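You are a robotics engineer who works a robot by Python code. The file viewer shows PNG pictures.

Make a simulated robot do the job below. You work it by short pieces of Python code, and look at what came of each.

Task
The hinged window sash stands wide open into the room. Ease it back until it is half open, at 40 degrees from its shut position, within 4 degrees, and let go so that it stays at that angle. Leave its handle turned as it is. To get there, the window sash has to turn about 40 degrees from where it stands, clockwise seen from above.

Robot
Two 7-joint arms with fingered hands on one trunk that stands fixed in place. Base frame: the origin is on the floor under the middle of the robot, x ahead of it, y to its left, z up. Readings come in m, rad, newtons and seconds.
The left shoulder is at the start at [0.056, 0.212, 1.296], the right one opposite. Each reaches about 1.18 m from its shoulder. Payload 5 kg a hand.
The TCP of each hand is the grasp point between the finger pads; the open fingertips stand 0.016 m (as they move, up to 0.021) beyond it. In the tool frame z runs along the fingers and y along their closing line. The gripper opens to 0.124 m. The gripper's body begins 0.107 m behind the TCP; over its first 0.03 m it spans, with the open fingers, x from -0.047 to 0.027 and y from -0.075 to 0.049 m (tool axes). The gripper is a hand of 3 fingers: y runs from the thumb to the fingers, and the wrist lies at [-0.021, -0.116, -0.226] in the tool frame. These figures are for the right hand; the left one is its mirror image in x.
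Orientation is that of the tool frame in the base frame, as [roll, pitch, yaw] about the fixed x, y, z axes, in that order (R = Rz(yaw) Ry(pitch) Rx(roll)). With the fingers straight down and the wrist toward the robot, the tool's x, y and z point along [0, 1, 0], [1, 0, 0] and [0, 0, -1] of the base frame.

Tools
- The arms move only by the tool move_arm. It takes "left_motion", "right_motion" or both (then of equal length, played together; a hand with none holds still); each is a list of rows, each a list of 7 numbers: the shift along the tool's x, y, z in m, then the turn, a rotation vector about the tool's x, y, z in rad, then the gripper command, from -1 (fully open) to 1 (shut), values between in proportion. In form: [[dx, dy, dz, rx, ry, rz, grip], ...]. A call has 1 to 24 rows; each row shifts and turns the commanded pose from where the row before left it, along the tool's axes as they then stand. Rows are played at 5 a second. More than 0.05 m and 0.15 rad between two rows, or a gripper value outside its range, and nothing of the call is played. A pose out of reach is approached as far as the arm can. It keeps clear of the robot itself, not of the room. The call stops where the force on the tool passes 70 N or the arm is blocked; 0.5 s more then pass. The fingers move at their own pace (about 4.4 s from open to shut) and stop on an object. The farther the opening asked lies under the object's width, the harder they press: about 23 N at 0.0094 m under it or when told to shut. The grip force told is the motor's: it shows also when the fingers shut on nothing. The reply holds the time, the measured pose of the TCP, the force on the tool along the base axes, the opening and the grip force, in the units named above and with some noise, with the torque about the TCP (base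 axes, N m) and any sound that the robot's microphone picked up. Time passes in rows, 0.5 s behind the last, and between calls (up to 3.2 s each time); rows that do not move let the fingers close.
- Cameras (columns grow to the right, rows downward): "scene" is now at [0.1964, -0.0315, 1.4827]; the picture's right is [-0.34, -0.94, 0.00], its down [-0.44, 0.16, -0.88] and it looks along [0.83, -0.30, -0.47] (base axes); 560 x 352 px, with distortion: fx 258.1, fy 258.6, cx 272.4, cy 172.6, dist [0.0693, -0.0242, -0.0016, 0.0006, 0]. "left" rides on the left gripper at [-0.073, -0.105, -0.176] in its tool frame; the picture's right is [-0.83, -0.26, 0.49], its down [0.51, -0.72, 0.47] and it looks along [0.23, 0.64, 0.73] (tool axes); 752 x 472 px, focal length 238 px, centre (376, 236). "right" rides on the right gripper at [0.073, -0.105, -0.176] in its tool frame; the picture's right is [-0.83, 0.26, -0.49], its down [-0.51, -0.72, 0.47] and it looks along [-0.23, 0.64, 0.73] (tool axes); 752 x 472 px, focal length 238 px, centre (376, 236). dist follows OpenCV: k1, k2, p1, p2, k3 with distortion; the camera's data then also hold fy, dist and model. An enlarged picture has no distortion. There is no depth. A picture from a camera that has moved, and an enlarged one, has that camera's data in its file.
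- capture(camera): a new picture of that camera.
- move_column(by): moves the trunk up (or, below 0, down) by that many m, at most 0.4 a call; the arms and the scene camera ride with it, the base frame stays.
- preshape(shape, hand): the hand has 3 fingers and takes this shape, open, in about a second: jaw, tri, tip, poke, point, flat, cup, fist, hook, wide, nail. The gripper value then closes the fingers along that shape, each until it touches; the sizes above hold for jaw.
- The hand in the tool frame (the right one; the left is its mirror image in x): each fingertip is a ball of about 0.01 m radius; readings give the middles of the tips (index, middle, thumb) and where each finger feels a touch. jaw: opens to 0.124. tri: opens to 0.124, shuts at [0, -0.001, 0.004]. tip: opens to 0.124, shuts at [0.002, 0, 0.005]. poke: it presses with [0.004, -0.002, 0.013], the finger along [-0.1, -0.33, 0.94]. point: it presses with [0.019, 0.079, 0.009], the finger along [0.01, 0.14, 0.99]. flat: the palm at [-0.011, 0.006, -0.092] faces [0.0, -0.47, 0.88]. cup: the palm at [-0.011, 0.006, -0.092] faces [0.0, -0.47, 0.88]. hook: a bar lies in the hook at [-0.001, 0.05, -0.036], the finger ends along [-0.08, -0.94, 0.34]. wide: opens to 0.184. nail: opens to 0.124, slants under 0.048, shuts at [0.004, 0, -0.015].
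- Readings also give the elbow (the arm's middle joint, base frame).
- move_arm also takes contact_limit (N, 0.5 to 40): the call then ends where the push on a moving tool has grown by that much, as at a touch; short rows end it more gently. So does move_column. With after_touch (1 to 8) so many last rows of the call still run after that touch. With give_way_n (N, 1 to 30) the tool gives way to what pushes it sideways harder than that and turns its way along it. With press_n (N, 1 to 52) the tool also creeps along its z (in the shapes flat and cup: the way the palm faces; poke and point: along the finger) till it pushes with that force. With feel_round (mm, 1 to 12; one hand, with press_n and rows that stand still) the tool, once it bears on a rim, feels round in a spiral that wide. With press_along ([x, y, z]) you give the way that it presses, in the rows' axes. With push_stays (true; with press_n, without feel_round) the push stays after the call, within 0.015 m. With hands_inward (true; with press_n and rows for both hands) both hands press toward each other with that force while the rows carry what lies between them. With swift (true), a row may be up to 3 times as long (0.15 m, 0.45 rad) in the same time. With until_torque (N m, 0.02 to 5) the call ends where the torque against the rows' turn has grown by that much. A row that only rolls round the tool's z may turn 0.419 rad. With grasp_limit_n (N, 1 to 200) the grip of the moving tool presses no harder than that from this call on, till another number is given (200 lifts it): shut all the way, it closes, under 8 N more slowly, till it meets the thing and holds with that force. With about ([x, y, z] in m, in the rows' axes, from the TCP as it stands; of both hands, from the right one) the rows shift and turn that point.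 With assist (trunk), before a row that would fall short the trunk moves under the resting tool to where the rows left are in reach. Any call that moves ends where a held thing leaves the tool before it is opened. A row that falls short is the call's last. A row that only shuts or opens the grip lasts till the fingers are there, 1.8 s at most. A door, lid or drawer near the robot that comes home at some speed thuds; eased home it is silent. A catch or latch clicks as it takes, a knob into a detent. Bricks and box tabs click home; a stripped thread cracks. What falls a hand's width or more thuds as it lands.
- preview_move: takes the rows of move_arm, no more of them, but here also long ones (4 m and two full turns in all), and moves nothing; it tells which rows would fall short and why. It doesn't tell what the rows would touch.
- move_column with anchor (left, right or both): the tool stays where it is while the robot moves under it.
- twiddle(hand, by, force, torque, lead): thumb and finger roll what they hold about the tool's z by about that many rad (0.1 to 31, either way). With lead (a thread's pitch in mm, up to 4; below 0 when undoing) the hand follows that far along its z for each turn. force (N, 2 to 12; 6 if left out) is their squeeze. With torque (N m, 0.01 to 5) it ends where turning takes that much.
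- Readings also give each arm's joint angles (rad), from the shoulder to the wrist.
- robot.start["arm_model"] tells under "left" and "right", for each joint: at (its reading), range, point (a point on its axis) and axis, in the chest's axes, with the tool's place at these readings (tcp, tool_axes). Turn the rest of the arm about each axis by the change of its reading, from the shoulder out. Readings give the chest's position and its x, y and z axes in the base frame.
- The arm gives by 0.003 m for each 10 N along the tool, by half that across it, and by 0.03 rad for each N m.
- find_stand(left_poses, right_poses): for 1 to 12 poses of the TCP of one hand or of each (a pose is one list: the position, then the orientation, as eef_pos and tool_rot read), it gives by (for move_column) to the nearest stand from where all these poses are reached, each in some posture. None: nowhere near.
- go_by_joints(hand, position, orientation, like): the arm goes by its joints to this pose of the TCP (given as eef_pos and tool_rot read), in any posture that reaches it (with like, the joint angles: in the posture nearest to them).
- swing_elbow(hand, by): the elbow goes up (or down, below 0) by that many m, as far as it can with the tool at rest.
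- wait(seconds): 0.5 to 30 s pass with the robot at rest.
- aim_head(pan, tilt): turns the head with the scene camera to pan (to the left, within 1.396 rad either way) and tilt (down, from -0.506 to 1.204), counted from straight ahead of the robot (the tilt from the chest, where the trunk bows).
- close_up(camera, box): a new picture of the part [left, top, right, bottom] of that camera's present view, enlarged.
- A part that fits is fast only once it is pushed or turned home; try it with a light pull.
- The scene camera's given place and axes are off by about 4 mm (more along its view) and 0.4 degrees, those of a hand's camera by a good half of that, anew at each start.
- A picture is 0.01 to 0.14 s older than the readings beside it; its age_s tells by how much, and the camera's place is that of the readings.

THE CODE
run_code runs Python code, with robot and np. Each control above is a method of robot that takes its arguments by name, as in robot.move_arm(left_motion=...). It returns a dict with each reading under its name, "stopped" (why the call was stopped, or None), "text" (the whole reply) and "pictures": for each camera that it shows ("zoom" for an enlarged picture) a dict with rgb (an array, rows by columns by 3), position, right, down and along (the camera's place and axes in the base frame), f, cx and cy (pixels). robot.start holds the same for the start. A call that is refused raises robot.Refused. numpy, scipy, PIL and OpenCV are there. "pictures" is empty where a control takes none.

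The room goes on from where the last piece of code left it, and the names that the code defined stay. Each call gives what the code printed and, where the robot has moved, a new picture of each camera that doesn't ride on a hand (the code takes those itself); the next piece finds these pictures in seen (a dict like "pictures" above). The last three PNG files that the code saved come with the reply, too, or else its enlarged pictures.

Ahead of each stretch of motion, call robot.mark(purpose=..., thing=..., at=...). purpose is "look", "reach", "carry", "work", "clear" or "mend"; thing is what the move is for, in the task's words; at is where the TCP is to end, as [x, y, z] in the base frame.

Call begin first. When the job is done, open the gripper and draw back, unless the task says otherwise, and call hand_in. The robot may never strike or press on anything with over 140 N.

Request:
begin()

```text
The code runs in /workdir/runs/start0.
clock: 0.0
left_eef_pos: [0.7923, 0.2546, 1.5071]
left_tool_rot: [-3.14, 0.0, 1.569]
left_ft_force: [0.8, 0.2, -0.9]
left_ft_torque: [-0.01, -0.02, 0.04]
left_finger_gap: 0.1237
left_grasp_force: 0.1
left_shape: jaw
left_fingertips: [[-0.0087, 0.0714, 0.0044], [0.0159, 0.0709, 0.0047], [0.0001, -0.0711, 0.0017]]
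left_joint angles: [2.403, 0.716, -1.304, 1.356, 1.398, -1.676, 0.611]
left_elbow: [0.3982, 0.4997, 1.4733]
right_eef_pos: [0.5292, -0.2837, 1.4969]
right_tool_rot: [3.141, 0.0, 1.569]
right_ft_force: [-0.2, 0.8, -0.2]
right_ft_torque: [0.03, -0.03, 0.02]
right_finger_gap: 0.1236
right_grasp_force: 0.1
right_shape: jaw
right_fingertips: [[0.0095, 0.0714, 0.004], [-0.0157, 0.0725, 0.0052], [0.0004, -0.0724, 0.0021]]
right_joint angles: [0.468, 2.307, 0.524, 1.984, -1.049, 1.203, -2.436]
right_elbow: [0.059, -0.5527, 1.6317]
trunk travel left (down, up): [-0.485, 0.079]
chest position: [0.0371, -0.0, 1.3022]
chest axes: [[0.9292, 0.0, -0.3695], [0.0, 1.0, 0.0], [0.3695, 0.0, 0.9292]]
head pan, tilt: [-0.349, 0.492]
at 0 s; pictures: scene
```

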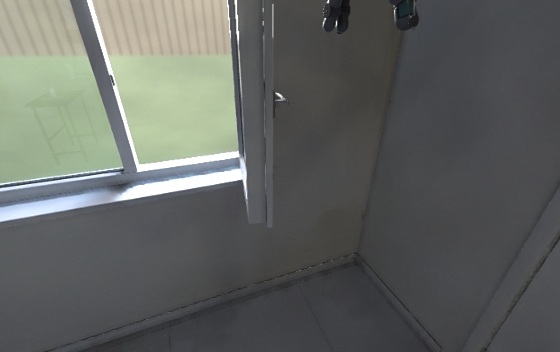

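```python
from PIL import Image
import json
S=robot.start
print({k:(v if k not in('pictures','arm_model','text') else None) for k,v in S.items()})
print(S['arm_model'])
def save(p,name,scale=1,gamma=1.0):
    a=np.asarray(p['rgb']).astype(float)/255
    im=Image.fromarray((255*a**gamma).astype(np.uint8))
    if scale!=1: im=im.resize((int(im.width*scale),int(im.height*scale)),Image.LANCZOS)
    im.save(name)
def info(p): return {k:v for k,v in p.items() if k!='rgb'}
P0={}
for c in ['scene','left','right']:
    r=robot.capture(camera=c); p=r['pictures'][c]; P0[c]=p; print(c,info(p))
    save(p,c+'0.png',2 if c=='scene' else 1.5,0.7)
```

```text
{'stopped': None, 'text': None, 'clock': 0.0, 'left_eef_pos': [0.7923, 0.2546, 1.5071], 'left_tool_rot': [-3.14, 0.0, 1.569], 'left_ft_force': [0.8, 0.2, -0.9], 'left_ft_torque': [-0.01, -0.02, 0.04], 'left_finger_gap': 0.1237, 'left_grasp_force': 0.1, 'left_shape': 'jaw', 'left_fingertips': [[-0.0087, 0.0714, 0.0044], [0.0159, 0.0709, 0.0047], [0.0001, -0.0711, 0.0017]], 'left_joint angles': [2.403, 0.716, -1.304, 1.356, 1.398, -1.676, 0.611], 'left_elbow': [0.3982, 0.4997, 1.4733], 'right_eef_pos': [0.5292, -0.2837, 1.4969], 'right_tool_rot': [3.141, 0.0, 1.569], 'right_ft_force': [-0.2, 0.8, -0.2], 'right_ft_torque': [0.03, -0.03, 0.02], 'right_finger_gap': 0.1236, 'right_grasp_force': 0.1, 'right_shape': 'jaw', 'right_fingertips': [[0.0095, 0.0714, 0.004], [-0.0157, 0.0725, 0.0052], [0.0004, -0.0724, 0.0021]], 'right_joint angles': [0.468, 2.307, 0.524, 1.984, -1.049, 1.203, -2.436], 'right_elbow': [0.059, -0.5527, 1.6317], 'trunk travel left (down, up)': [-0.485, 0.079], 'chest position': [0.0371, -0.0, 1.3022], 'chest axes': [[0.9292, 0.0, -0.3695], [0.0, 1.0, 0.0], [0.3695, 0.0, 0.9292]], 'head pan, tilt': [-0.349, 0.492],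 'pictures': None, 'arm_model': None}
{'left': {'at': [2.40262, 0.71611, -1.30341, 1.35577, 1.39871, -1.67534, 0.61139], 'range': [[-1.15192, 2.96706], [-0.40143, 2.56563], [-2.56563, 2.56563], [0.03491, 2.51327], [-2.86234, 2.86234], [-2.00713, 2.00713], [-3.00197, 3.00197]], 'point': [[0.02, 0.1279, 0.0], [0.02, 0.2117, 0.0], [0.0929, 0.3059, 0.08], [0.2713, 0.4997, 0.2899], [0.3346, 0.4476, 0.4105], [0.435, 0.2763, 0.6358], [0.482, 0.2763, 0.6072]], 'axis': [[0.0, -1.0, 0.0], [-0.7392, 0.0, 0.6735], [-0.5081, -0.6565, -0.5576], [0.8297, -0.1993, -0.5214], [-0.3343, 0.5707, -0.7501], [-0.2983, -0.819, -0.4902], [-0.8543, 0.0, 0.5198]], 'slides': [False, False, False, False, False, False, False], 'tcp': [0.6259, 0.2549, 0.469], 'tool_axes': [[-0.0001, 1.0, -0.0002], [0.9293, 0.0002, 0.3694], [0.3694, -0.0002, -0.9293]]}, 'right': {'at': [0.46757, 2.30733, 0.5243, 1.98357, -1.04877, 1.20271, -2.43648], 'range': [[-1.15192, 2.96706], [-0.40143, 2.56563], [-2.56563, 2.56563], [0.03491, 2.51327], [-2.86234, 2.86234], [-2.00713, 2.00713], [-3.00197, 3.00197]], 'point': [[0.02, -0.128, 0.0], [0.02, -0.2117, 0.0], [-0.0235, -0.3181, 0.086], [-0.1031, -0.5541, 0.3127], [-0.0088, -0.4881, 0.4022], [0.1943, -0.3063, 0.5284], [0.2413, -0.3063, 0.4998]], 'axis': [[0.0, -1.0, 0.0], [-0.8927, 0.0, -0.4507], [-0.3027, -0.7408, 0.5996], [-0.7359, 0.5815, 0.3469], [0.6762, 0.6052, 0.4201], [-0.3372, 0.7612, -0.5539], [0.8545, 0.0005, -0.5195]], 'slides': [False, False, False, False, False, False, False], 'tcp': [0.3852, -0.2849, 0.3616], 'tool_axes': [[-0.0007, 1.0, -0.0002], [0.9291, 0.0007, 0.3698], [0.3698, 0.0001, -0.9291]]}}
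scene {'position': array([ 0.1964, -0.0315,  1.4827]), 'right': array([-0.3413, -0.94  ,  0.    ]), 'down': array([-0.4438,  0.1611, -0.8815]), 'along': array([ 0.8286, -0.3009, -0.4721]), 'f': 258.1, 'cx': 272.4, 'cy': 172.6, 'fy': 258.6, 'dist': array([ 0.0693, -0.0242, -0.0016,  0.0006,  0.    ]), 'model': 'radial', 'age_s': 0.044}
left {'position': array([0.6883, 0.1827, 1.683 ]), 'right': array([-0.2611, -0.8306, -0.492 ]), 'down': array([-0.7207,  0.5068, -0.4731]), 'along': array([ 0.6423,  0.2311, -0.7308]), 'f': 238.5, 'cx': 376.0, 'cy': 236.0, 'age_s': 0.043}
right {'position': array([ 0.4247, -0.2131,  1.6725]), 'right': array([ 0.2622, -0.8296,  0.493 ]), 'down': array([-0.7206, -0.5082, -0.4717]), 'along': array([ 0.6418, -0.2316, -0.731 ]), 'f': 238.5, 'cx': 376.0, 'cy': 236.0, 'age_s': 0.034}
at 0 s; pictures: scene0.png, left0.png, right0.png
```

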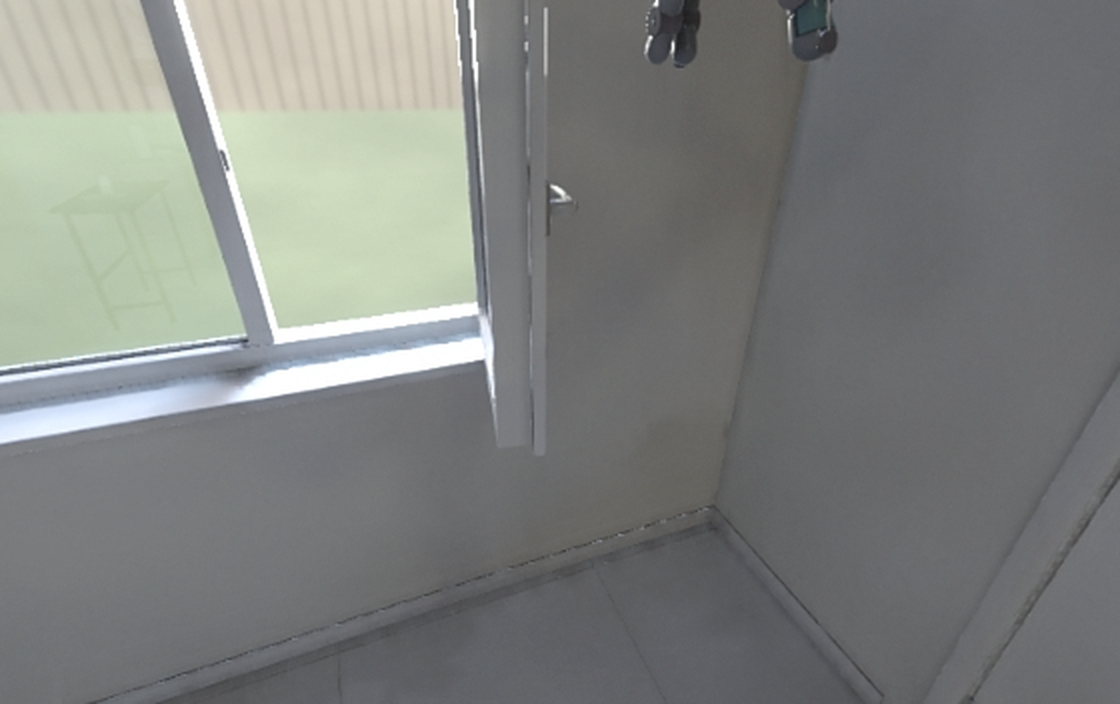

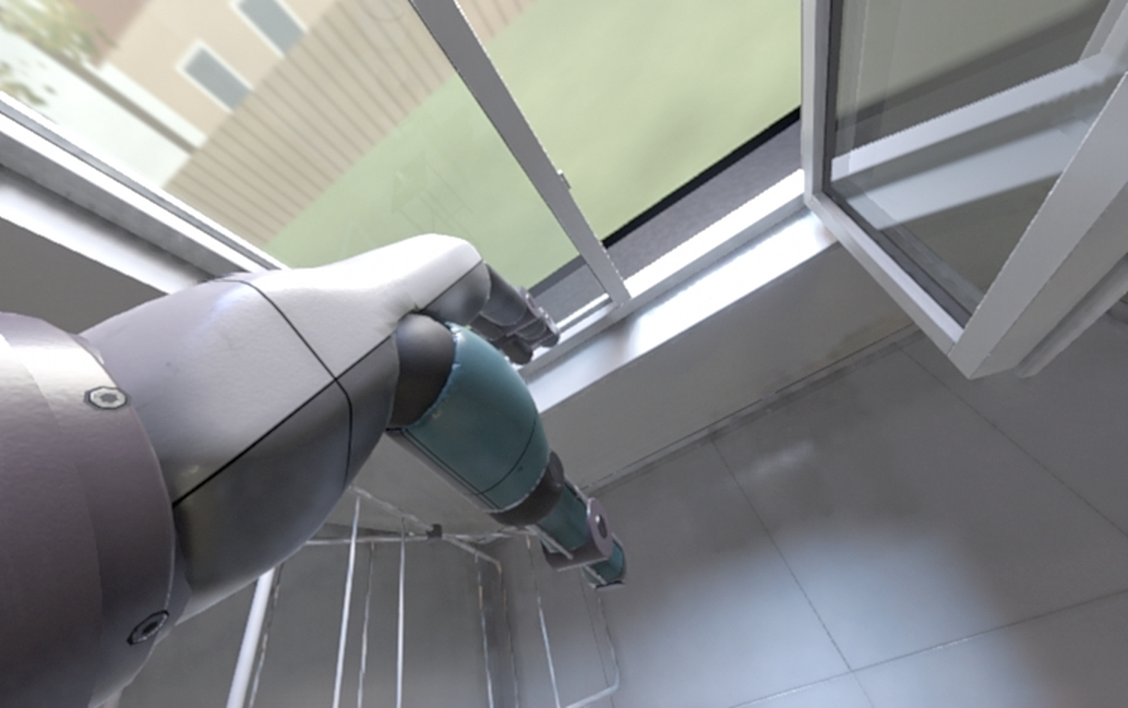

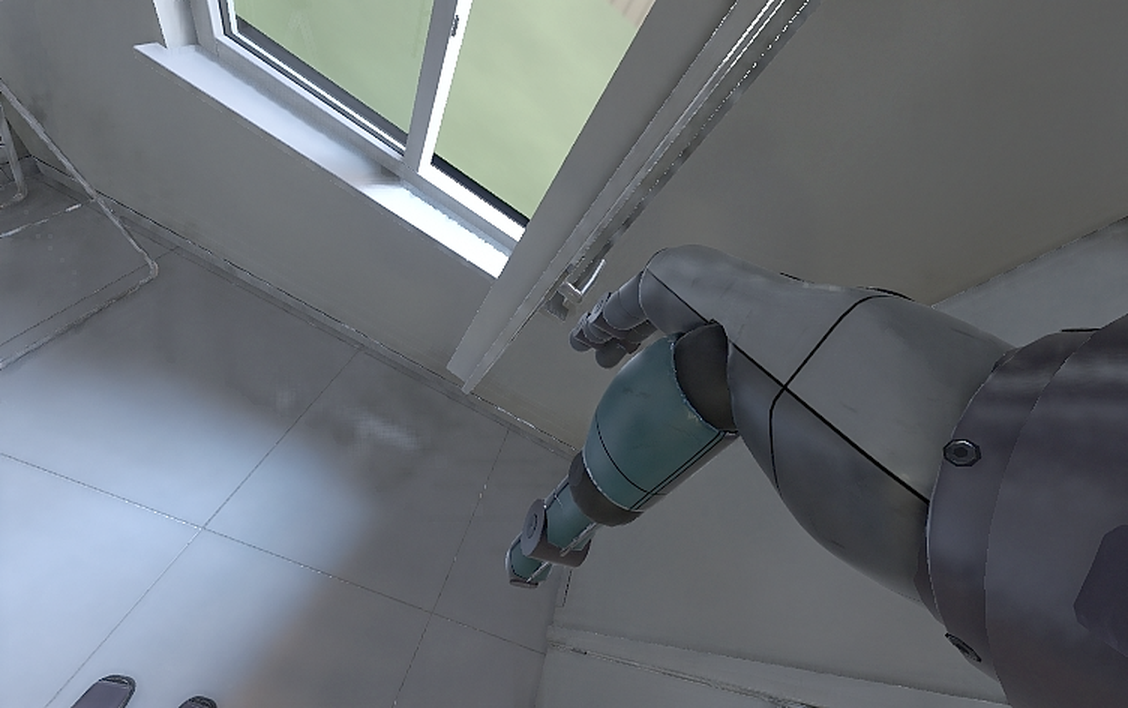

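```python
import cv2
def ray(p,u,v):
    if 'dist' in p and p['dist'] is not None:
        K=np.array([[p['f'],0,p['cx']],[0,p.get('fy',p['f']),p['cy']],[0,0,1]])
        x,y=cv2.undistortPoints(np.array([[[u,v]]],float),K,np.array(p['dist'],float))[0,0]
    else:
        x=(u-p['cx'])/p['f']; y=(v-p['cy'])/p.get('fy',p['f'])
    d=x*np.array(p['right'])+y*np.array(p['down'])+np.array(p['along'])
    return np.array(p['position'],float),d/np.linalg.norm(d)
def proj(p,X):
    X=np.atleast_2d(X)-p['position']
    x=X@p['right']/(X@p['along']); y=X@p['down']/(X@p['along'])
    if 'dist' in p and p['dist'] is not None:
        k1,k2,p1,p2,k3=p['dist']; r2=x*x+y*y; s=1+k1*r2+k2*r2**2+k3*r2**3
        x,y=x*s+2*p1*x*y+p2*(r2+2*x*x), y*s+p1*(r2+2*y*y)+2*p2*x*y
    return np.c_[p['cx']+p['f']*x,p['cy']+p.get('fy',p['f'])*y]
def tri(*rs):
    A=np.zeros((3,3));b=np.zeros(3)
    for o,d in rs:
        M=np.eye(3)-np.outer(d,d);A+=M;b+=M@o
    X=np.linalg.solve(A,b)
    return X.round(4),[round(float(np.linalg.norm(np.cross(X-o,d))),4) for o,d in rs]
def onz(r,z):
    o,d=r;return (o+d*(z-o[2])/d[2]).round(4)
Z={}
def zoom(c,box,name,g=0.7):
    p=robot.close_up(camera=c,box=box)['pictures']['zoom'];Z[name]=p;save(p,name+'.png',1,g);print(name,p['rgb'].shape,info(p));return p
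zoom('scene',[200,130,340,240],'s1')
zoom('left',[500,90,752,270],'l1')
zoom('right',[260,130,440,280],'r1')
```

```text
s1 (350, 560, 3) {'position': array([ 0.1964, -0.0315,  1.4827]), 'right': array([-0.3413, -0.94  ,  0.    ]), 'down': array([-0.4438,  0.1611, -0.8815]), 'along': array([ 0.8286, -0.3009, -0.4721]), 'f': 825.4, 'cx': 287.6, 'cy': 135.5, 'age_s': 0.044}
l1 (472, 752, 3) {'position': array([0.6883, 0.1827, 1.683 ]), 'right': array([-0.2611, -0.8306, -0.492 ]), 'down': array([-0.7207,  0.5068, -0.4731]), 'along': array([ 0.6423,  0.2311, -0.7308]), 'f': 625.5, 'cx': -234.0, 'cy': 382.8, 'age_s': 0.043}
r1 (472, 752, 3) {'position': array([ 0.4247, -0.2131,  1.6725]), 'right': array([ 0.2622, -0.8296,  0.493 ]), 'down': array([-0.7206, -0.5082, -0.4717]), 'along': array([ 0.6418, -0.2316, -0.731 ]), 'f': 750.6, 'cx': 457.8, 'cy': 333.5, 'age_s': 0.034}
at 0 s; pictures: s1.png, l1.png, r1.png
```

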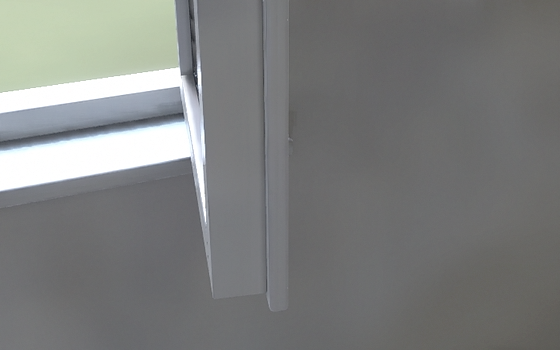

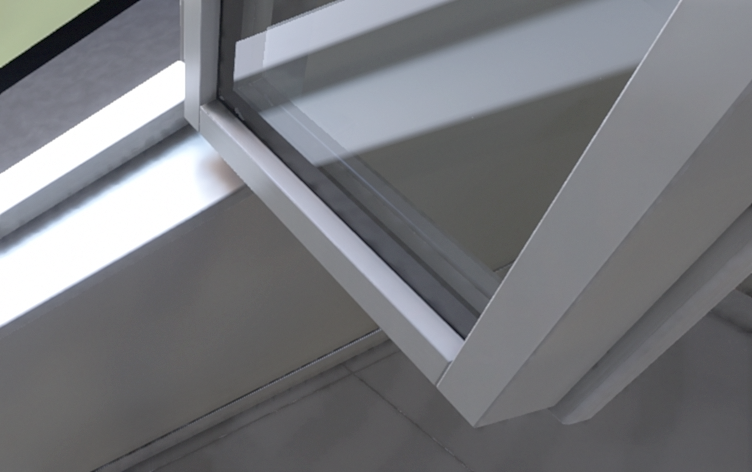

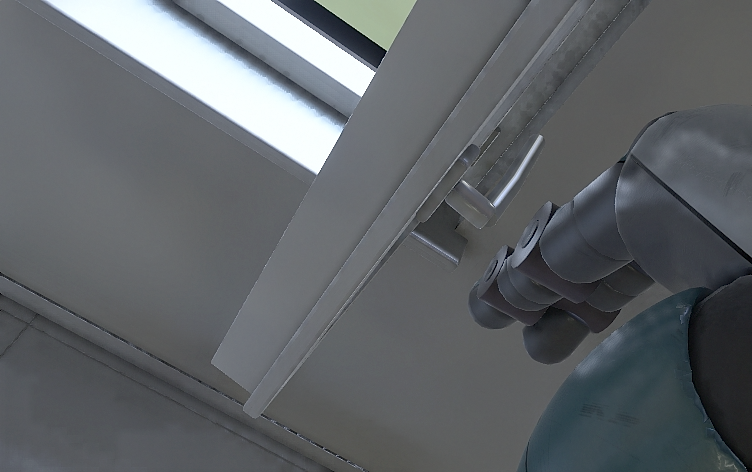

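```python
A,e=tri(ray(Z['s1'],213,298),ray(Z['l1'],474,427),ray(Z['r1'],211,363));print('outer free bottom',A,e)
print('lip',tri(ray(Z['s1'],271,310),ray(Z['l1'],564,424),ray(Z['r1'],244,409)))
print('lip inner',tri(ray(Z['s1'],287,309),ray(Z['l1'],589,419),ray(Z['r1'],257,418)))
for uv in [(436,386),(197,131),(186,119)]:
    B=onz(ray(Z['l1'],*uv),A[2]);print(B,np.degrees(np.arctan2(*(A-B)[[1,0]])),np.linalg.norm(A-B))
zoom('scene',[250,75,310,125],'s2')
zoom('scene',[0,130,260,240],'s3')
zoom('right',[350,155,420,220],'r2')
```

```text
outer free bottom [ 0.8542 -0.1941  0.9337] [0.0058, 0.0047, 0.0026]
lip (array([ 0.8308, -0.2491,  0.9206]), [0.0056, 0.004, 0.0024])
lip inner (array([ 0.8278, -0.2656,  0.9198]), [0.0056, 0.0032, 0.0025])
[ 0.9017 -0.2073  0.9337] 164.4696679631493 0.04929999999999999
[ 1.3295 -0.2819  0.9337] 169.53399334103068 0.4833414217714016
[ 1.3587 -0.2872  0.9337] 169.5443150508564 0.513018381736951
s2 (350, 560, 3) {'position': array([ 0.1964, -0.0315,  1.4827]), 'right': array([-0.3413, -0.94  ,  0.    ]), 'down': array([-0.4438,  0.1611, -0.8815]), 'along': array([ 0.8286, -0.3009, -0.4721]), 'f': 1843.4, 'cx': 226.1, 'cy': 687.8, 'age_s': 0.044}
s3 (350, 560, 3) {'position': array([ 0.1964, -0.0315,  1.4827]), 'right': array([-0.3413, -0.94  ,  0.    ]), 'down': array([-0.4438,  0.1611, -0.8815]), 'along': array([ 0.8286, -0.3009, -0.4721]), 'f': 581.3, 'cx': 587.8, 'cy': 147.1, 'age_s': 0.044}
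r2 (472, 752, 3) {'position': array([ 0.4247, -0.2131,  1.6725]), 'right': array([ 0.2622, -0.8296,  0.493 ]), 'down': array([-0.7206, -0.5082, -0.4717]), 'along': array([ 0.6418, -0.2316, -0.731 ]), 'f': 1732.1, 'cx': 310.6, 'cy': 588.2, 'age_s': 0.034}
at 0 s; pictures: s2.png, s3.png, r2.png
```

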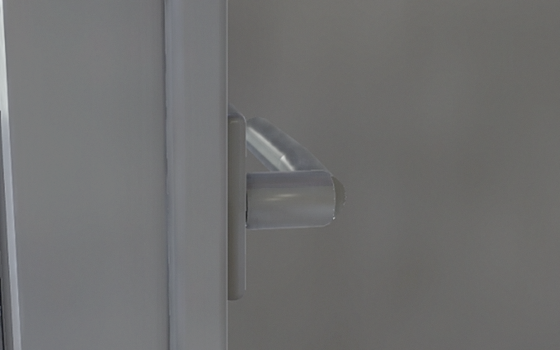

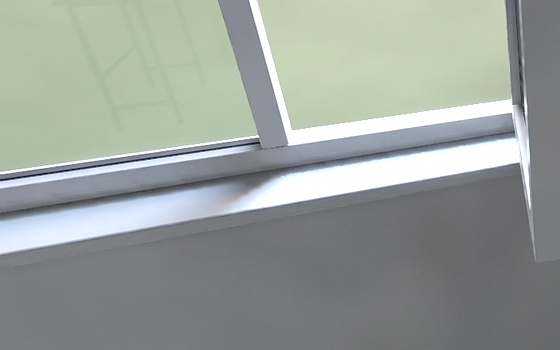

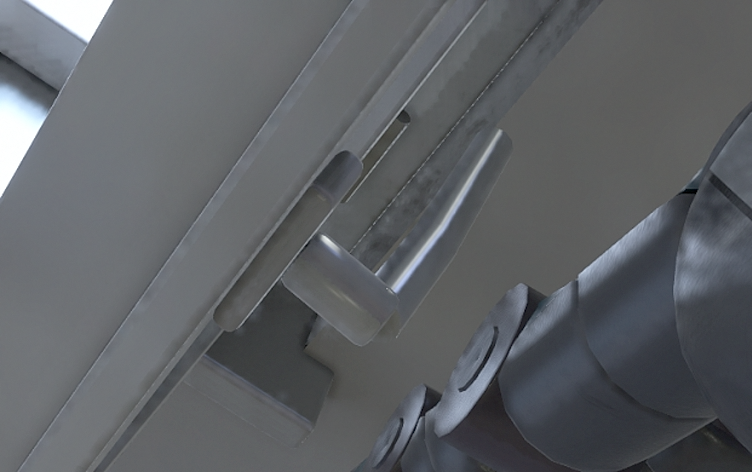

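```python
print('handle neck end',tri(ray(Z['s2'],334,198),ray(Z['r2'],380,320)))
print('handle neck base',tri(ray(Z['s2'],246,200),ray(Z['r2'],300,257)))
print('handle tip',tri(ray(Z['s2'],255,120),ray(Z['r2'],503,135)))
zoom('left',[330,100,560,290],'l2')
zoom('right',[70,0,360,200],'r3')
zoom('right',[380,0,600,160],'r4')
```

```text
handle neck end (array([ 0.8564, -0.317 ,  1.3127]), [0.0014, 0.0014])
handle neck base (array([ 0.8606, -0.2833,  1.3133]), [0.0025, 0.0025])
handle tip (array([ 0.9793, -0.3329,  1.3177]), [0.0035, 0.0035])
l2 (472, 752, 3) {'position': array([0.6883, 0.1827, 1.683 ]), 'right': array([-0.2611, -0.8306, -0.492 ]), 'down': array([-0.7207,  0.5068, -0.4731]), 'along': array([ 0.6423,  0.2311, -0.7308]), 'f': 592.6, 'cx': 204.6, 'cy': 337.9, 'age_s': 0.043}
r3 (472, 752, 3) {'position': array([ 0.4247, -0.2131,  1.6725]), 'right': array([ 0.2622, -0.8296,  0.493 ]), 'down': array([-0.7206, -0.5082, -0.4717]), 'along': array([ 0.6418, -0.2316, -0.731 ]), 'f': 562.9, 'cx': 756.0, 'cy': 557.0, 'age_s': 0.034}
r4 (472, 752, 3) {'position': array([ 0.4247, -0.2131,  1.6725]), 'right': array([ 0.2622, -0.8296,  0.493 ]), 'down': array([-0.7206, -0.5082, -0.4717]), 'along': array([ 0.6418, -0.2316, -0.731 ]), 'f': 703.7, 'cx': 39.7, 'cy': 696.2, 'age_s': 0.034}
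at 0 s; pictures: l2.png, r3.png, r4.png
```

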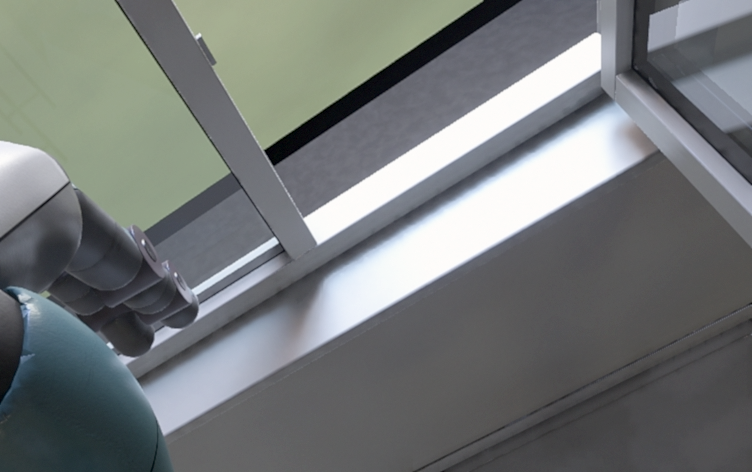

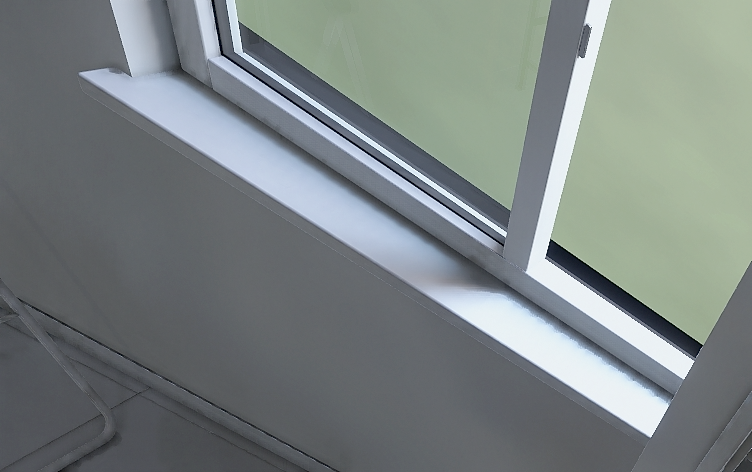

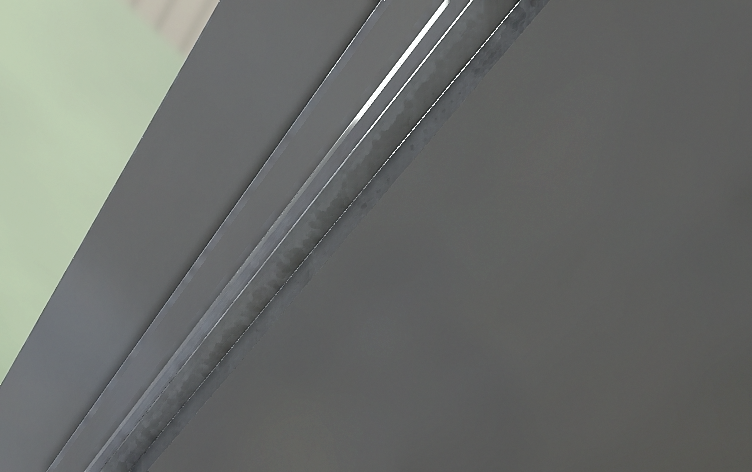

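```python
M,e=tri(ray(Z['s3'],289,146),ray(Z['l2'],317,245),ray(Z['r3'],526,271));print('mullion foot right',M,e)
print('mullion foot left',tri(ray(Z['s3'],263,149),ray(Z['l2'],294,260),ray(Z['r3'],503,256)))
print('strike',tri(ray(P0['scene'],111.5,80),ray(Z['l2'],205,49),ray(Z['r3'],584,41)))
def line(p,a,b,z):
    X=onz(ray(p,*a),z);Y=onz(ray(p,*b),z);print(X,Y,np.degrees(np.arctan2(Y[1]-X[1],Y[0]-X[0])).round(2))
print('frame top inner edge')
line(Z['l2'],(600,69),(317,245),M[2]);line(Z['s3'],(511,112),(289,146),M[2]);line(Z['r3'],(683,379),(208,60),M[2])
print('sill edge')
for z in [0.88,0.9]:
    line(Z['l2'],(658,151),(165,437),z);line(Z['s3'],(518,161),(0,255),z);line(Z['r3'],(650,438),(80,74),z)
print('floor lines')
line(P0['right'],(433/1.5,612/1.5),(0,455/1.5),0);line(P0['right'],(52/1.5,705/1.5),(360/1.5,348/1.5),0)
line(P0['left'],(852/1.5,671/1.5),(714/1.5,440/1.5),0)
line(P0['scene'],(355,264),(80,350),0);line(P0['scene'],(357,264),(432,350),0)
```

```text
mullion foot right [1.4008 0.182  0.9218] [0.0051, 0.0059, 0.001]
mullion foot left (array([1.3965, 0.228 , 0.9248]), [0.0057, 0.0061, 0.0007])
strike (array([1.4025, 0.1773, 1.3167]), [0.0075, 0.0087, 0.0035])
frame top inner edge
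[ 1.4051 -0.3159  0.9218] [1.4046 0.1767 0.9218] 90.06
[ 1.4022 -0.2812  0.9218] [1.3945 0.1855 0.9218] 90.95
[ 1.3961 -0.1704  0.9218] [1.3911 0.7552 0.9218] 90.31
sill edge
[ 1.2497 -0.2902  0.88  ] [1.2455 0.5665 0.88  ] 90.28
[ 1.2461 -0.2566  0.88  ] [1.231  0.6127 0.88  ] 91.0
[ 1.2398 -0.178   0.88  ] [1.2404 0.8231 0.88  ] 89.97
[ 1.2358 -0.2785  0.9   ] [1.2317 0.5569 0.9   ] 90.28
[ 1.2113 -0.2491  0.9   ] [1.1967 0.5913 0.9   ] 91.0
[ 1.2192 -0.1789  0.9   ] [1.2198 0.797  0.9   ] 89.96
floor lines
[ 0.4596 -0.6064  0.    ] [0.4502 0.7374 0.    ] 90.4
[0.0369 0.1894 0.    ] [1.2647 0.2032 0.    ] 0.64
[0.4635 0.1952 0.    ] [1.2642 0.1902 0.    ] -0.36
[ 1.2724 -1.0608 -0.    ] [ 1.2935  0.6423 -0.    ] 89.29
[ 1.2677 -1.0745  0.    ] [ 0.6624 -1.0901  0.    ] -178.52
at 0 s; pictures: none, as the robot has not moved
```

```python
from scipy.spatial.transform import Rotation as Rot, Slerp
H=np.array([1.379,-0.370,0])
def uv_(deg):
    a=np.radians(deg);return np.array([np.cos(a),np.sin(a),0]),np.array([np.sin(a),-np.cos(a),0]) # along sash from hinge, outward normal
u0,n0=uv_(169.5)
for nm,X in [('A',A),('lip',[0.8308,-0.2491,0]),('lipin',[0.8278,-0.2656,0]),('neckbase',[0.8606,-0.2833,0]),('neckend',[0.8564,-0.317,0]),('tip',[0.9793,-0.3329,0])]:
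    d=np.array(X)-H;print(nm,round(d@u0,4),round(d@n0,4))
def Rof(r,h): return Rot.from_euler('xyz',r[h+'_tool_rot']).as_matrix()
def rows_from(p,R,poses,grips):
    out=[]
    if np.isscalar(grips): grips=[grips]*len(poses)
    for (q,Q),g in zip(poses,grips):
        out.append([*map(float,R.T@(q-p)),*map(float,Rot.from_matrix(R.T@Q).as_rotvec()),float(g)]);p,R=q,Q
    return out
def gpose(deg,z,pitch=0,back=0,rad=0.525,off=0.040):
    u,n=uv_(deg);c,s=np.cos(np.radians(pitch)),np.sin(np.radians(pitch))
    zt=-u*c+np.array([0,0,-s]);yt=n;xt=np.cross(yt,zt)
    return H+u*(rad+back)+n*off+np.array([0,0,z]),np.c_[xt,yt,zt]
for h in ['right','left']:
  for z,pitch in [(1.46,0),(1.46,25),(1.18,0),(1.18,25)]:
    poses=[gpose(169.5,z,pitch,0.10),gpose(169.5,z,pitch)]+[gpose(d,z,pitch) for d in (160,150,140,130)]+[gpose(130,z,pitch,0.13)]
    try:
        r=robot.preview_move(**{h+'_motion':rows_from(np.array(S[h+'_eef_pos']),Rof(S,h),poses,-1)})
        print(h,z,pitch,r['text'])
    except robot.Refused as e: print(h,z,pitch,'refused',e)
```

```text
A 0.5481 0.0773
lip 0.5611 0.019
lipin 0.561 0.0022
neckbase 0.5255 -0.0092
neckend 0.5235 -0.0431
tip 0.3998 -0.0364
right 1.46 0 right hand would fall short: row 4, 5, 6, 7 (row 4: joint 2, 7 at its end (1 is at the shoulder); short by 0.022 m and 0.035 rad; the last pose is in reach with the trunk moved by 0.05 m; with assist the robot looks for a place from which the rows are in reach)
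right fingertips at the last pose, as now bent (base frame): [[1.044, 0.2, 1.451], [1.046, 0.2, 1.476], [0.934, 0.11, 1.46]]
right 1.46 25 right hand would fall short: row 1, 2, 3, 4, 5, 6, 7 (row 1: joint 7 at its end (1 is at the shoulder); short by 0.105 m and 0.716 rad; the last pose is in reach with the trunk moved by 0.05 m; with assist the robot looks for a place from which the rows are in reach)
right fingertips at the last pose, as now bent (base frame): [[1.041, 0.204, 1.45], [1.05, 0.195, 1.472], [0.933, 0.11, 1.459]]
right 1.18 0 right hand would fall short: row 1, 2, 3, 4, 5, 6, 7 (row 1: joint 1, 5 at its end (1 is at the shoulder); short by 0.097 m and 0.471 rad; another posture of the arm reaches the last pose; with assist the robot looks for a place from which the rows are in reach)
right fingertips at the last pose, as now bent (base frame): [[1.044, 0.2, 1.171], [1.045, 0.2, 1.196], [0.933, 0.11, 1.18]]
right 1.18 25 right hand would fall short: row 5, 6, 7 (row 5: joint 2, 7 at its end (1 is at the shoulder); short by 0.092 m and 0.175 rad; another posture of the arm reaches the last pose; with assist the robot looks for a place from which the rows are in reach)
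right fingertips at the last pose, as now bent (base frame): [[1.041, 0.204, 1.17], [1.05, 0.195, 1.192], [0.933, 0.11, 1.179]]
left 1.46 0 left hand would fall short: row 2, 3 (row 2: the arm would meet the other arm; short by 0.063 m and 0.0 rad; another posture of the arm reaches the last pose; with assist the robot looks for a place from which the rows are in reach)
left fingertips at the last pose, as now bent (base frame): [[1.046, 0.201, 1.47], [1.047, 0.2, 1.445], [0.935, 0.11, 1.461]]
left 1.46 25 left hand would fall short: row 1, 2, 3 (row 1: the arm would meet the other arm; short by 0.044 m and 0.157 rad; another posture of the arm reaches the last pose; with assist the robot looks for a place from which the rows are in reach)
left fingertips at the last pose, as now bent (base frame): [[1.048, 0.198, 1.468], [1.042, 0.206, 1.445], [0.935, 0.111, 1.46]]
left 1.18 0 every row is in reach
left fingertips at the last pose, as now bent (base frame): [[1.046, 0.201, 1.19], [1.047, 0.2, 1.165], [0.936, 0.11, 1.181]]
left 1.18 25 left hand would fall short: row 1 (row 1: joint 6, 7 at its end (1 is at the shoulder); short by 0.052 m and 0.157 rad; another posture of the arm reaches the last pose; with assist the robot looks for a place from which the rows are in reach)
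left fingertips at the last pose, as now bent (base frame): [[1.048, 0.198, 1.188], [1.042, 0.206, 1.165], [0.935, 0.11, 1.18]]
at 0 s; pictures: scene
```

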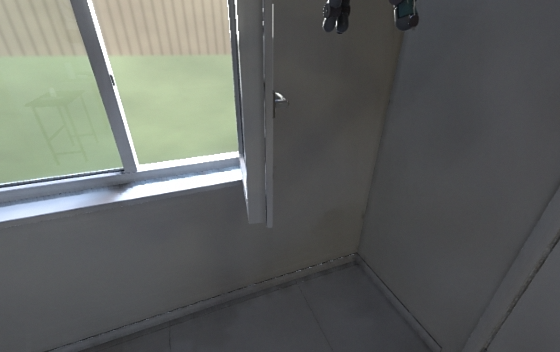

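```python
ZG=1.18
p0=np.array(S['left_eef_pos']);R0=Rof(S,'left')
p1,R1=gpose(169.5,ZG,0,0.10)
def ease(t): return t*t*(3-2*t)
sl=Slerp([0,1],Rot.from_matrix([R0,R1]))
c1=p0+np.array([-0.03,-0.12,-0.16]);c2=p1+np.array([-0.06,0.08,0.0])
N=24
poses=[]
for i in range(1,N+1):
    s=ease(i/N)
    poses.append(((1-s)**3*p0+3*s*(1-s)**2*c1+3*s*s*(1-s)*c2+s**3*p1,sl(s).as_matrix()))
rowsA=rows_from(p0,R0,poses,-1)
a=np.array(rowsA);print(np.linalg.norm(a[:,:3],axis=1).max(),np.linalg.norm(a[:,3:6],axis=1).max())
box=np.array([[x,y,z] for x in(-0.031,0.037) for y in np.linspace(-0.083,0.091,9) for z in (-0.159,-0.07,0.021)])
def clear(p,R,deg):
    u,n=uv_(deg);X=p+box@R.T-H
    du=np.maximum(X@u-0.561,0);dn=np.maximum(np.maximum(X@n-0.078,-0.045-X@n),0)
    return np.hypot(du,dn).min()
print([round(float(clear(p,R,169.5)),3) for p,R in poses])
r=robot.preview_move(left_motion=rowsA);print(r['text'])
print('rack foot',onz(ray(P0['right'],155/1.5,272/1.5),0),'rack top',[onz(ray(P0['left'],435/1.5,532/1.5),z) for z in (0.6,0.8,1.0)])
```

```text
0.04289662146920316 0.12432730311459837
[0.413, 0.408, 0.399, 0.387, 0.371, 0.35, 0.326, 0.298, 0.267, 0.235, 0.203, 0.173, 0.146, 0.122, 0.103, 0.087, 0.075, 0.067, 0.059, 0.053, 0.049, 0.046, 0.044, 0.043]
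every row is in reach
left fingertips at the last pose, as now bent (base frame): [[0.79, -0.147, 1.19], [0.791, -0.147, 1.165], [0.762, -0.288, 1.181]]
rack foot [1.1397 0.9616 0.    ] rack top [array([1.2071, 1.2574, 0.6   ]), array([1.1113, 1.059 , 0.8   ]), array([1.0155, 0.8605, 1.    ])]
at 0 s; pictures: scene
```

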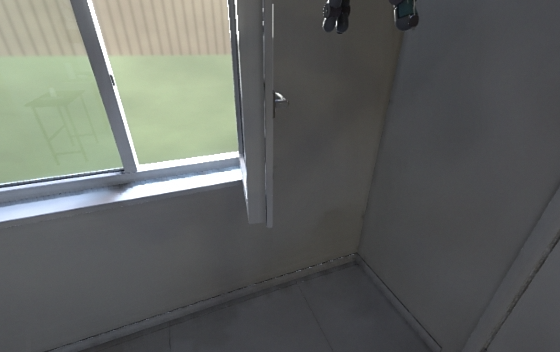

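```python
robot.mark(purpose='reach',thing='window sash',at=[float(x) for x in gpose(169.5,ZG)[0]])
r=robot.move_arm(left_motion=rowsA);print(r['text'])
P1={}
for c in ['scene','left','right']:
    P1[c]=robot.capture(camera=c)['pictures'][c]
save(P1['left'],'left1.png',1.5,0.7);save(P1['right'],'right1.png',1.5,0.7)
_=zoom('scene',[180,80,380,240],'s4')
```

```text
clock: 5.3
left_eef_pos: [0.7724, -0.2161, 1.1802]
left_tool_rot: [-0.487, 1.566, -0.668]
left_ft_force: [0.6, -0.9, 0.2]
left_ft_torque: [0.02, 0.02, 0.01]
left_finger_gap: 0.1236
left_grasp_force: 0.1
left_shape: jaw
left_fingertips: [[-0.0087, 0.0714, 0.0044], [0.0159, 0.0722, 0.0053], [0.0001, -0.0711, 0.0017]]
left_joint angles: [1.452, -0.072, -1.351, 1.566, -0.613, -1.974, 2.899]
left_elbow: [0.4791, 0.1422, 1.0743]
right_eef_pos: [0.5292, -0.2836, 1.4968]
right_tool_rot: [3.141, 0.0, 1.569]
right_ft_force: [-0.3, 0.2, -0.2]
right_ft_torque: [0.0, 0.03, -0.02]
right_finger_gap: 0.1236
right_grasp_force: 0.1
right_shape: jaw
right_fingertips: [[0.0095, 0.0714, 0.004], [-0.0157, 0.0725, 0.0052], [0.0004, -0.0724, 0.0021]]
right_joint angles: [0.466, 2.307, 0.524, 1.984, -1.049, 1.203, -2.436]
right_elbow: [0.059, -0.5527, 1.6317]
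left joints allow a turn about the tool's z of: [4.363, -0.698]
trunk travel left (down, up): [-0.485, 0.079]
chest position: [0.037, 0.0001, 1.3026]
chest axes: [[0.9295, -0.0001, -0.3688], [0.0, 1.0, -0.0001], [0.3688, 0.0001, 0.9295]]
head pan, tilt: [-0.349, 0.492]
s4 (350, 560, 3) {'position': array([ 0.1961, -0.0314,  1.4831]), 'right': array([-3.413e-01, -9.399e-01,  1.000e-04]), 'down': array([-0.4438,  0.1611, -0.8816]), 'along': array([ 0.8286, -0.3009, -0.4721]), 'f': 569.9, 'cx': 263.8, 'cy': 201.9, 'age_s': 0.032}
at 5 s; pictures: scene, left1.png, right1.png, s4.png
```

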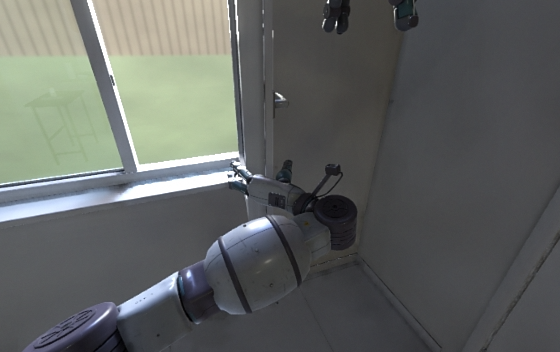

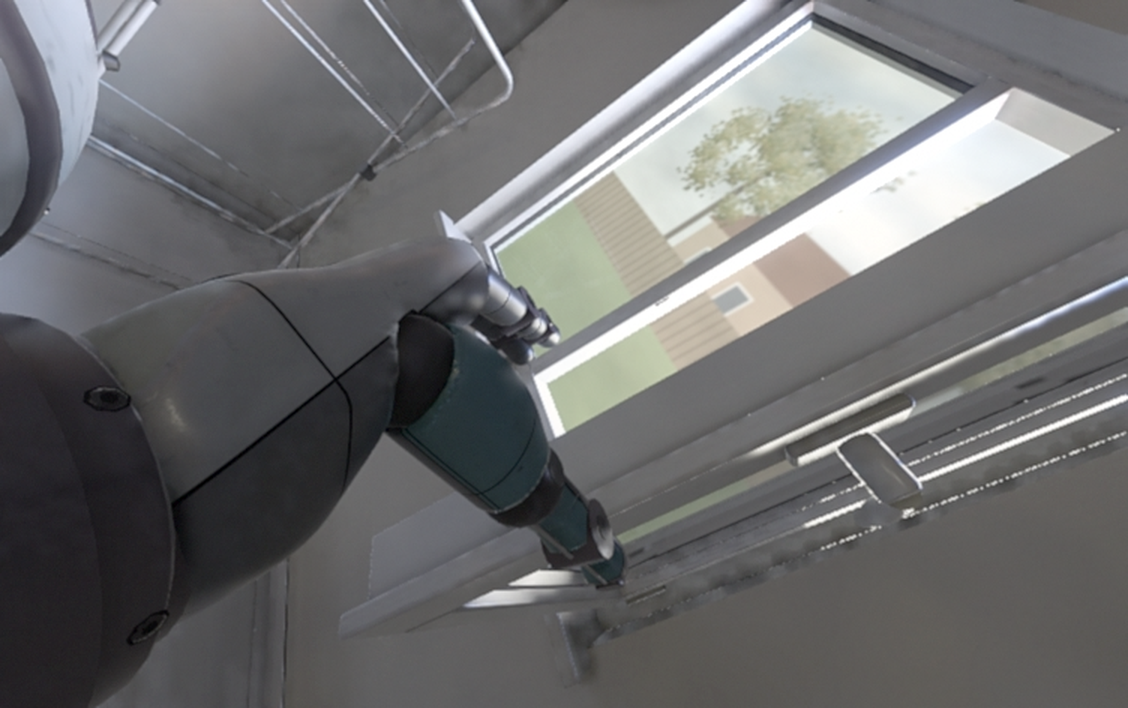

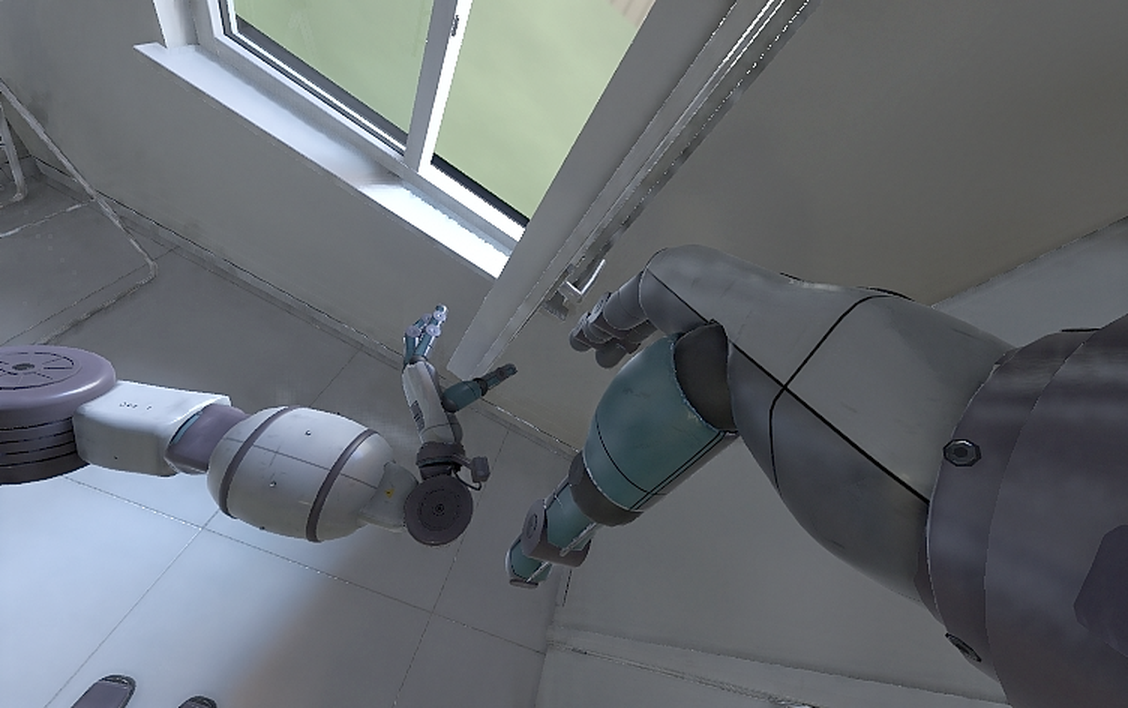

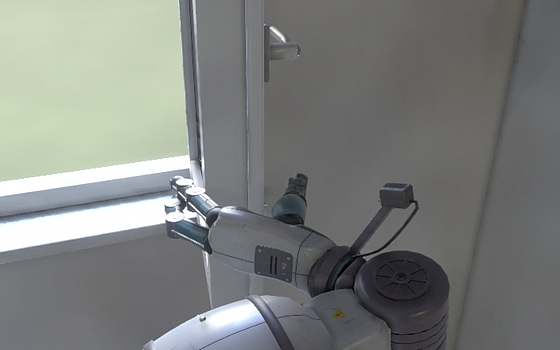

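```python
from PIL import ImageDraw
def sp(deg,a,b,z):
    u,n=uv_(deg);return H+a*u+b*n+np.array([0,0,z])
def overlay(p,deg,name,scale=1.5):
    save(p,name,scale,0.7);im=Image.open(name);d=ImageDraw.Draw(im)
    L=[((0.548,0.0773,0.934),(0.548,0.0773,1.9)),((0.561,0.019,0.92),(0.561,0.019,1.9)),((0.561,0.001,0.92),(0.561,0.001,1.9)),((0.561,0.001,0.92),(0,0.001,0.92)),((0.548,0.0773,0.934),(0.035,0.0773,0.934)),((0,0,0.92),(0,0,1.9))]
    for a,b in L:
        X=np.linspace(sp(deg,*a),sp(deg,*b),30);X=X[(X-p['position'])@p['along']>0.05]
        for q in (proj(p,X)+0.5)*scale-0.5: d.ellipse([q[0]-1,q[1]-1,q[0]+1,q[1]+1],fill='red')
    im.save(name)
overlay(P1['left'],169.5,'ov1.png')
X,e=tri(ray(P1['left'],372/1.5,536/1.5),ray(Z['l1'],474,427),ray(Z['r1'],211,363));print(X,e,(X-H)@u0,(X-H)@n0)
X,e=tri(ray(P1['left'],339/1.5,636/1.5),ray(Z['l1'],589,419),ray(Z['r1'],257,418));print(X,e,(X-H)@u0,(X-H)@n0)
_=zoom('left',[210,320,470,472],'l5')
pc=np.array(r['left_eef_pos'])
poses=[gpose(169.5,ZG)]+[gpose(d,ZG) for d in np.linspace(165,130,8)]+[gpose(130,ZG,0,0.16)]
print(robot.preview_move(left_motion=rows_from(p1,R1,poses,-1))['text'])
```

```text
[ 0.8512 -0.1947  0.9341] [0.0069, 0.0058, 0.0013] 0.5509078278310288 0.07618067494120564
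[ 0.8248 -0.2656  0.9209] [0.0068, 0.0037, 0.0032] 0.5639452586333238 0.001656884121928567
l5 (472, 752, 3) {'position': array([ 0.5786, -0.2876,  1.2533]), 'right': array([ 0.4331, -0.346 ,  0.8323]), 'down': array([ 0.3366, -0.7944, -0.5055]), 'along': array([ 0.8361,  0.4991, -0.2276]), 'f': 689.9, 'cx': 480.1, 'cy': -210.6, 'age_s': 0.031}
every row is in reach
left fingertips at the last pose, as now bent (base frame): [[1.027, 0.224, 1.19], [1.028, 0.224, 1.165], [0.916, 0.133, 1.181]]
at 5 s; pictures: scene, ov1.png, l5.png
```

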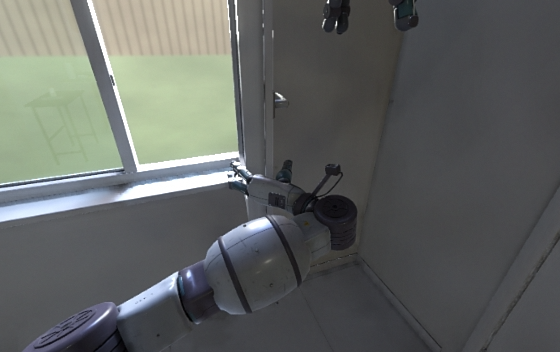

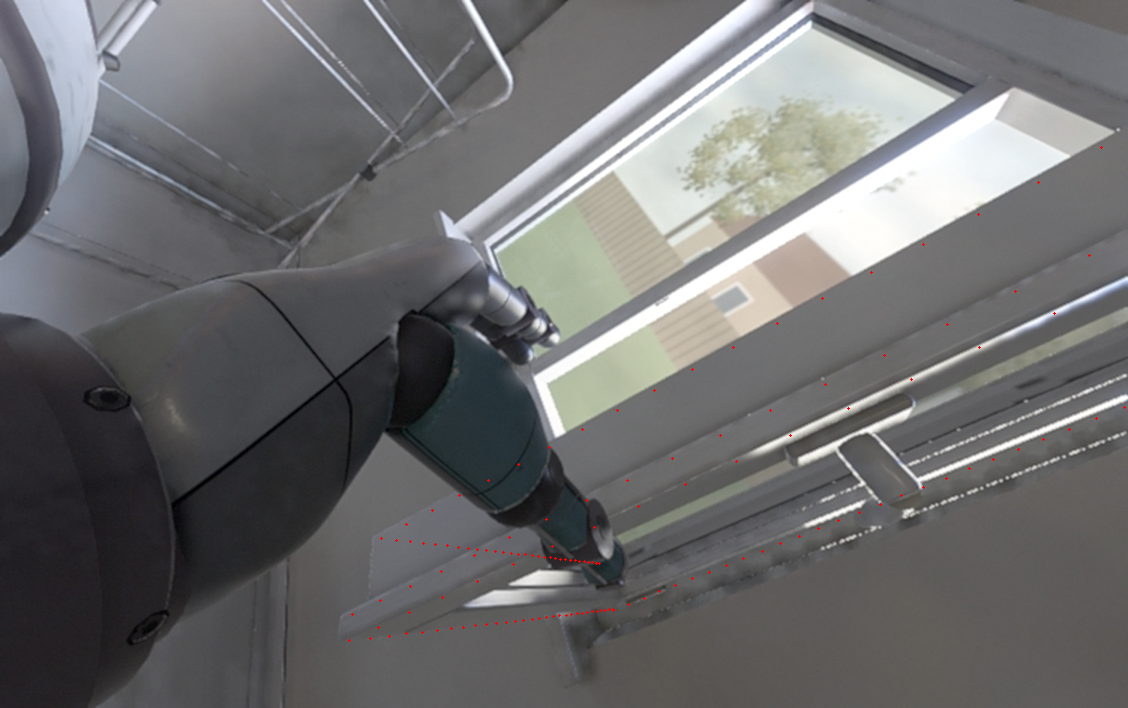

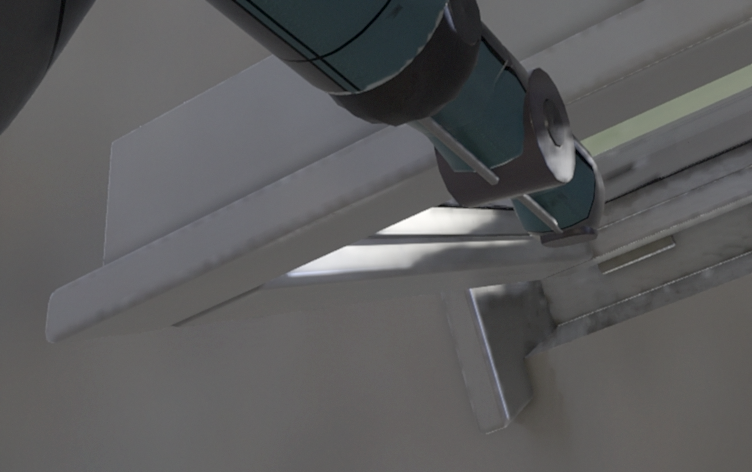

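```python
for rr in (ray(Z['l5'],673,243),ray(Z['r2'],404,117)):
    o,d=rr;print('hinge at x=1.379',o+d*(1.379-o[0])/d[0])
RAD=0.528
poses=[gpose(169.5,ZG,0,(0.625-RAD)*(1-ease(i/7)),RAD,0.0395) for i in range(1,8)]
r=robot.move_arm(left_motion=rows_from(p1,R1,poses,-1),contact_limit=8);print(r['stopped'],r['left_eef_pos'],r['left_ft_force'])
pg,Rg=poses[-1]
if r['stopped'] is None:
    r=robot.move_arm(left_motion=[[0,0,0,0,0,0,1]],grasp_limit_n=14);print(r['text'])
save(robot.capture(camera='left')['pictures']['left'],'left2.png',1.5,0.7)
_=zoom('right',[230,130,450,290],'r5')
```

```text
hinge at x=1.379 [ 1.379      -0.36906639  1.03104783]
hinge at x=1.379 [ 1.379      -0.36776908  1.02721082]
None [0.8695, -0.2343, 1.1808] [0.2, -0.8, -0.7]
clock: 12.3
left_eef_pos: [0.8695, -0.2342, 1.1807]
left_tool_rot: [-0.836, 1.57, -1.017]
left_ft_force: [1.2, 0.7, -1.1]
left_mean force: [0.27, 0.11, 0.02]
left_ft_torque: [0.05, 0.02, -0.02]
left_finger_gap: 0.0715
left_grasp_force: 14.2
left_shape: jaw
left_fingertips: [[-0.0094, 0.0445, 0.0051], [0.0153, 0.0455, 0.005], [-0.0001, -0.0477, 0.0037]]
left_touch: [[-0.0092, 0.0368, 0.0047], [0.0163, 0.0369, 0.0057], [-0.0002, -0.0399, 0.0046]]
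left_joint angles: [1.538, -0.138, -1.339, 1.269, -0.51, -1.789, 3.004]
left_elbow: [0.4895, 0.1125, 1.1166]
right_eef_pos: [0.5293, -0.2836, 1.4969]
right_tool_rot: [3.141, 0.0, 1.569]
right_ft_force: [1.2, -0.3, -0.5]
right_mean force: [0.0, -0.03, 0.02]
right_ft_torque: [0.0, -0.02, -0.03]
right_finger_gap: 0.1236
right_grasp_force: 0.1
right_shape: jaw
right_fingertips: [[0.0095, 0.0714, 0.004], [-0.0157, 0.0725, 0.0052], [0.0004, -0.0724, 0.0021]]
right_joint angles: [0.468, 2.307, 0.524, 1.984, -1.049, 1.203, -2.436]
right_elbow: [0.059, -0.5527, 1.6317]
left joints allow a turn about the tool's z of: [4.014, -0.524]
trunk travel left (down, up): [-0.485, 0.079]
chest position: [0.0372, -0.0, 1.3024]
chest axes: [[0.9293, 0.0, -0.3693], [0.0, 1.0, 0.0], [0.3693, 0.0, 0.9293]]
head pan, tilt: [-0.349, 0.492]
r5 (472, 752, 3) {'position': array([ 0.4249, -0.2131,  1.6725]), 'right': array([ 0.2623, -0.8296,  0.493 ]), 'down': array([-0.7207, -0.5082, -0.4716]), 'along': array([ 0.6416, -0.2316, -0.7311]), 'f': 703.7, 'cx': 482.2, 'cy': 312.7, 'age_s': 0.033}
at 12 s; pictures: scene, left2.png, r5.png
```

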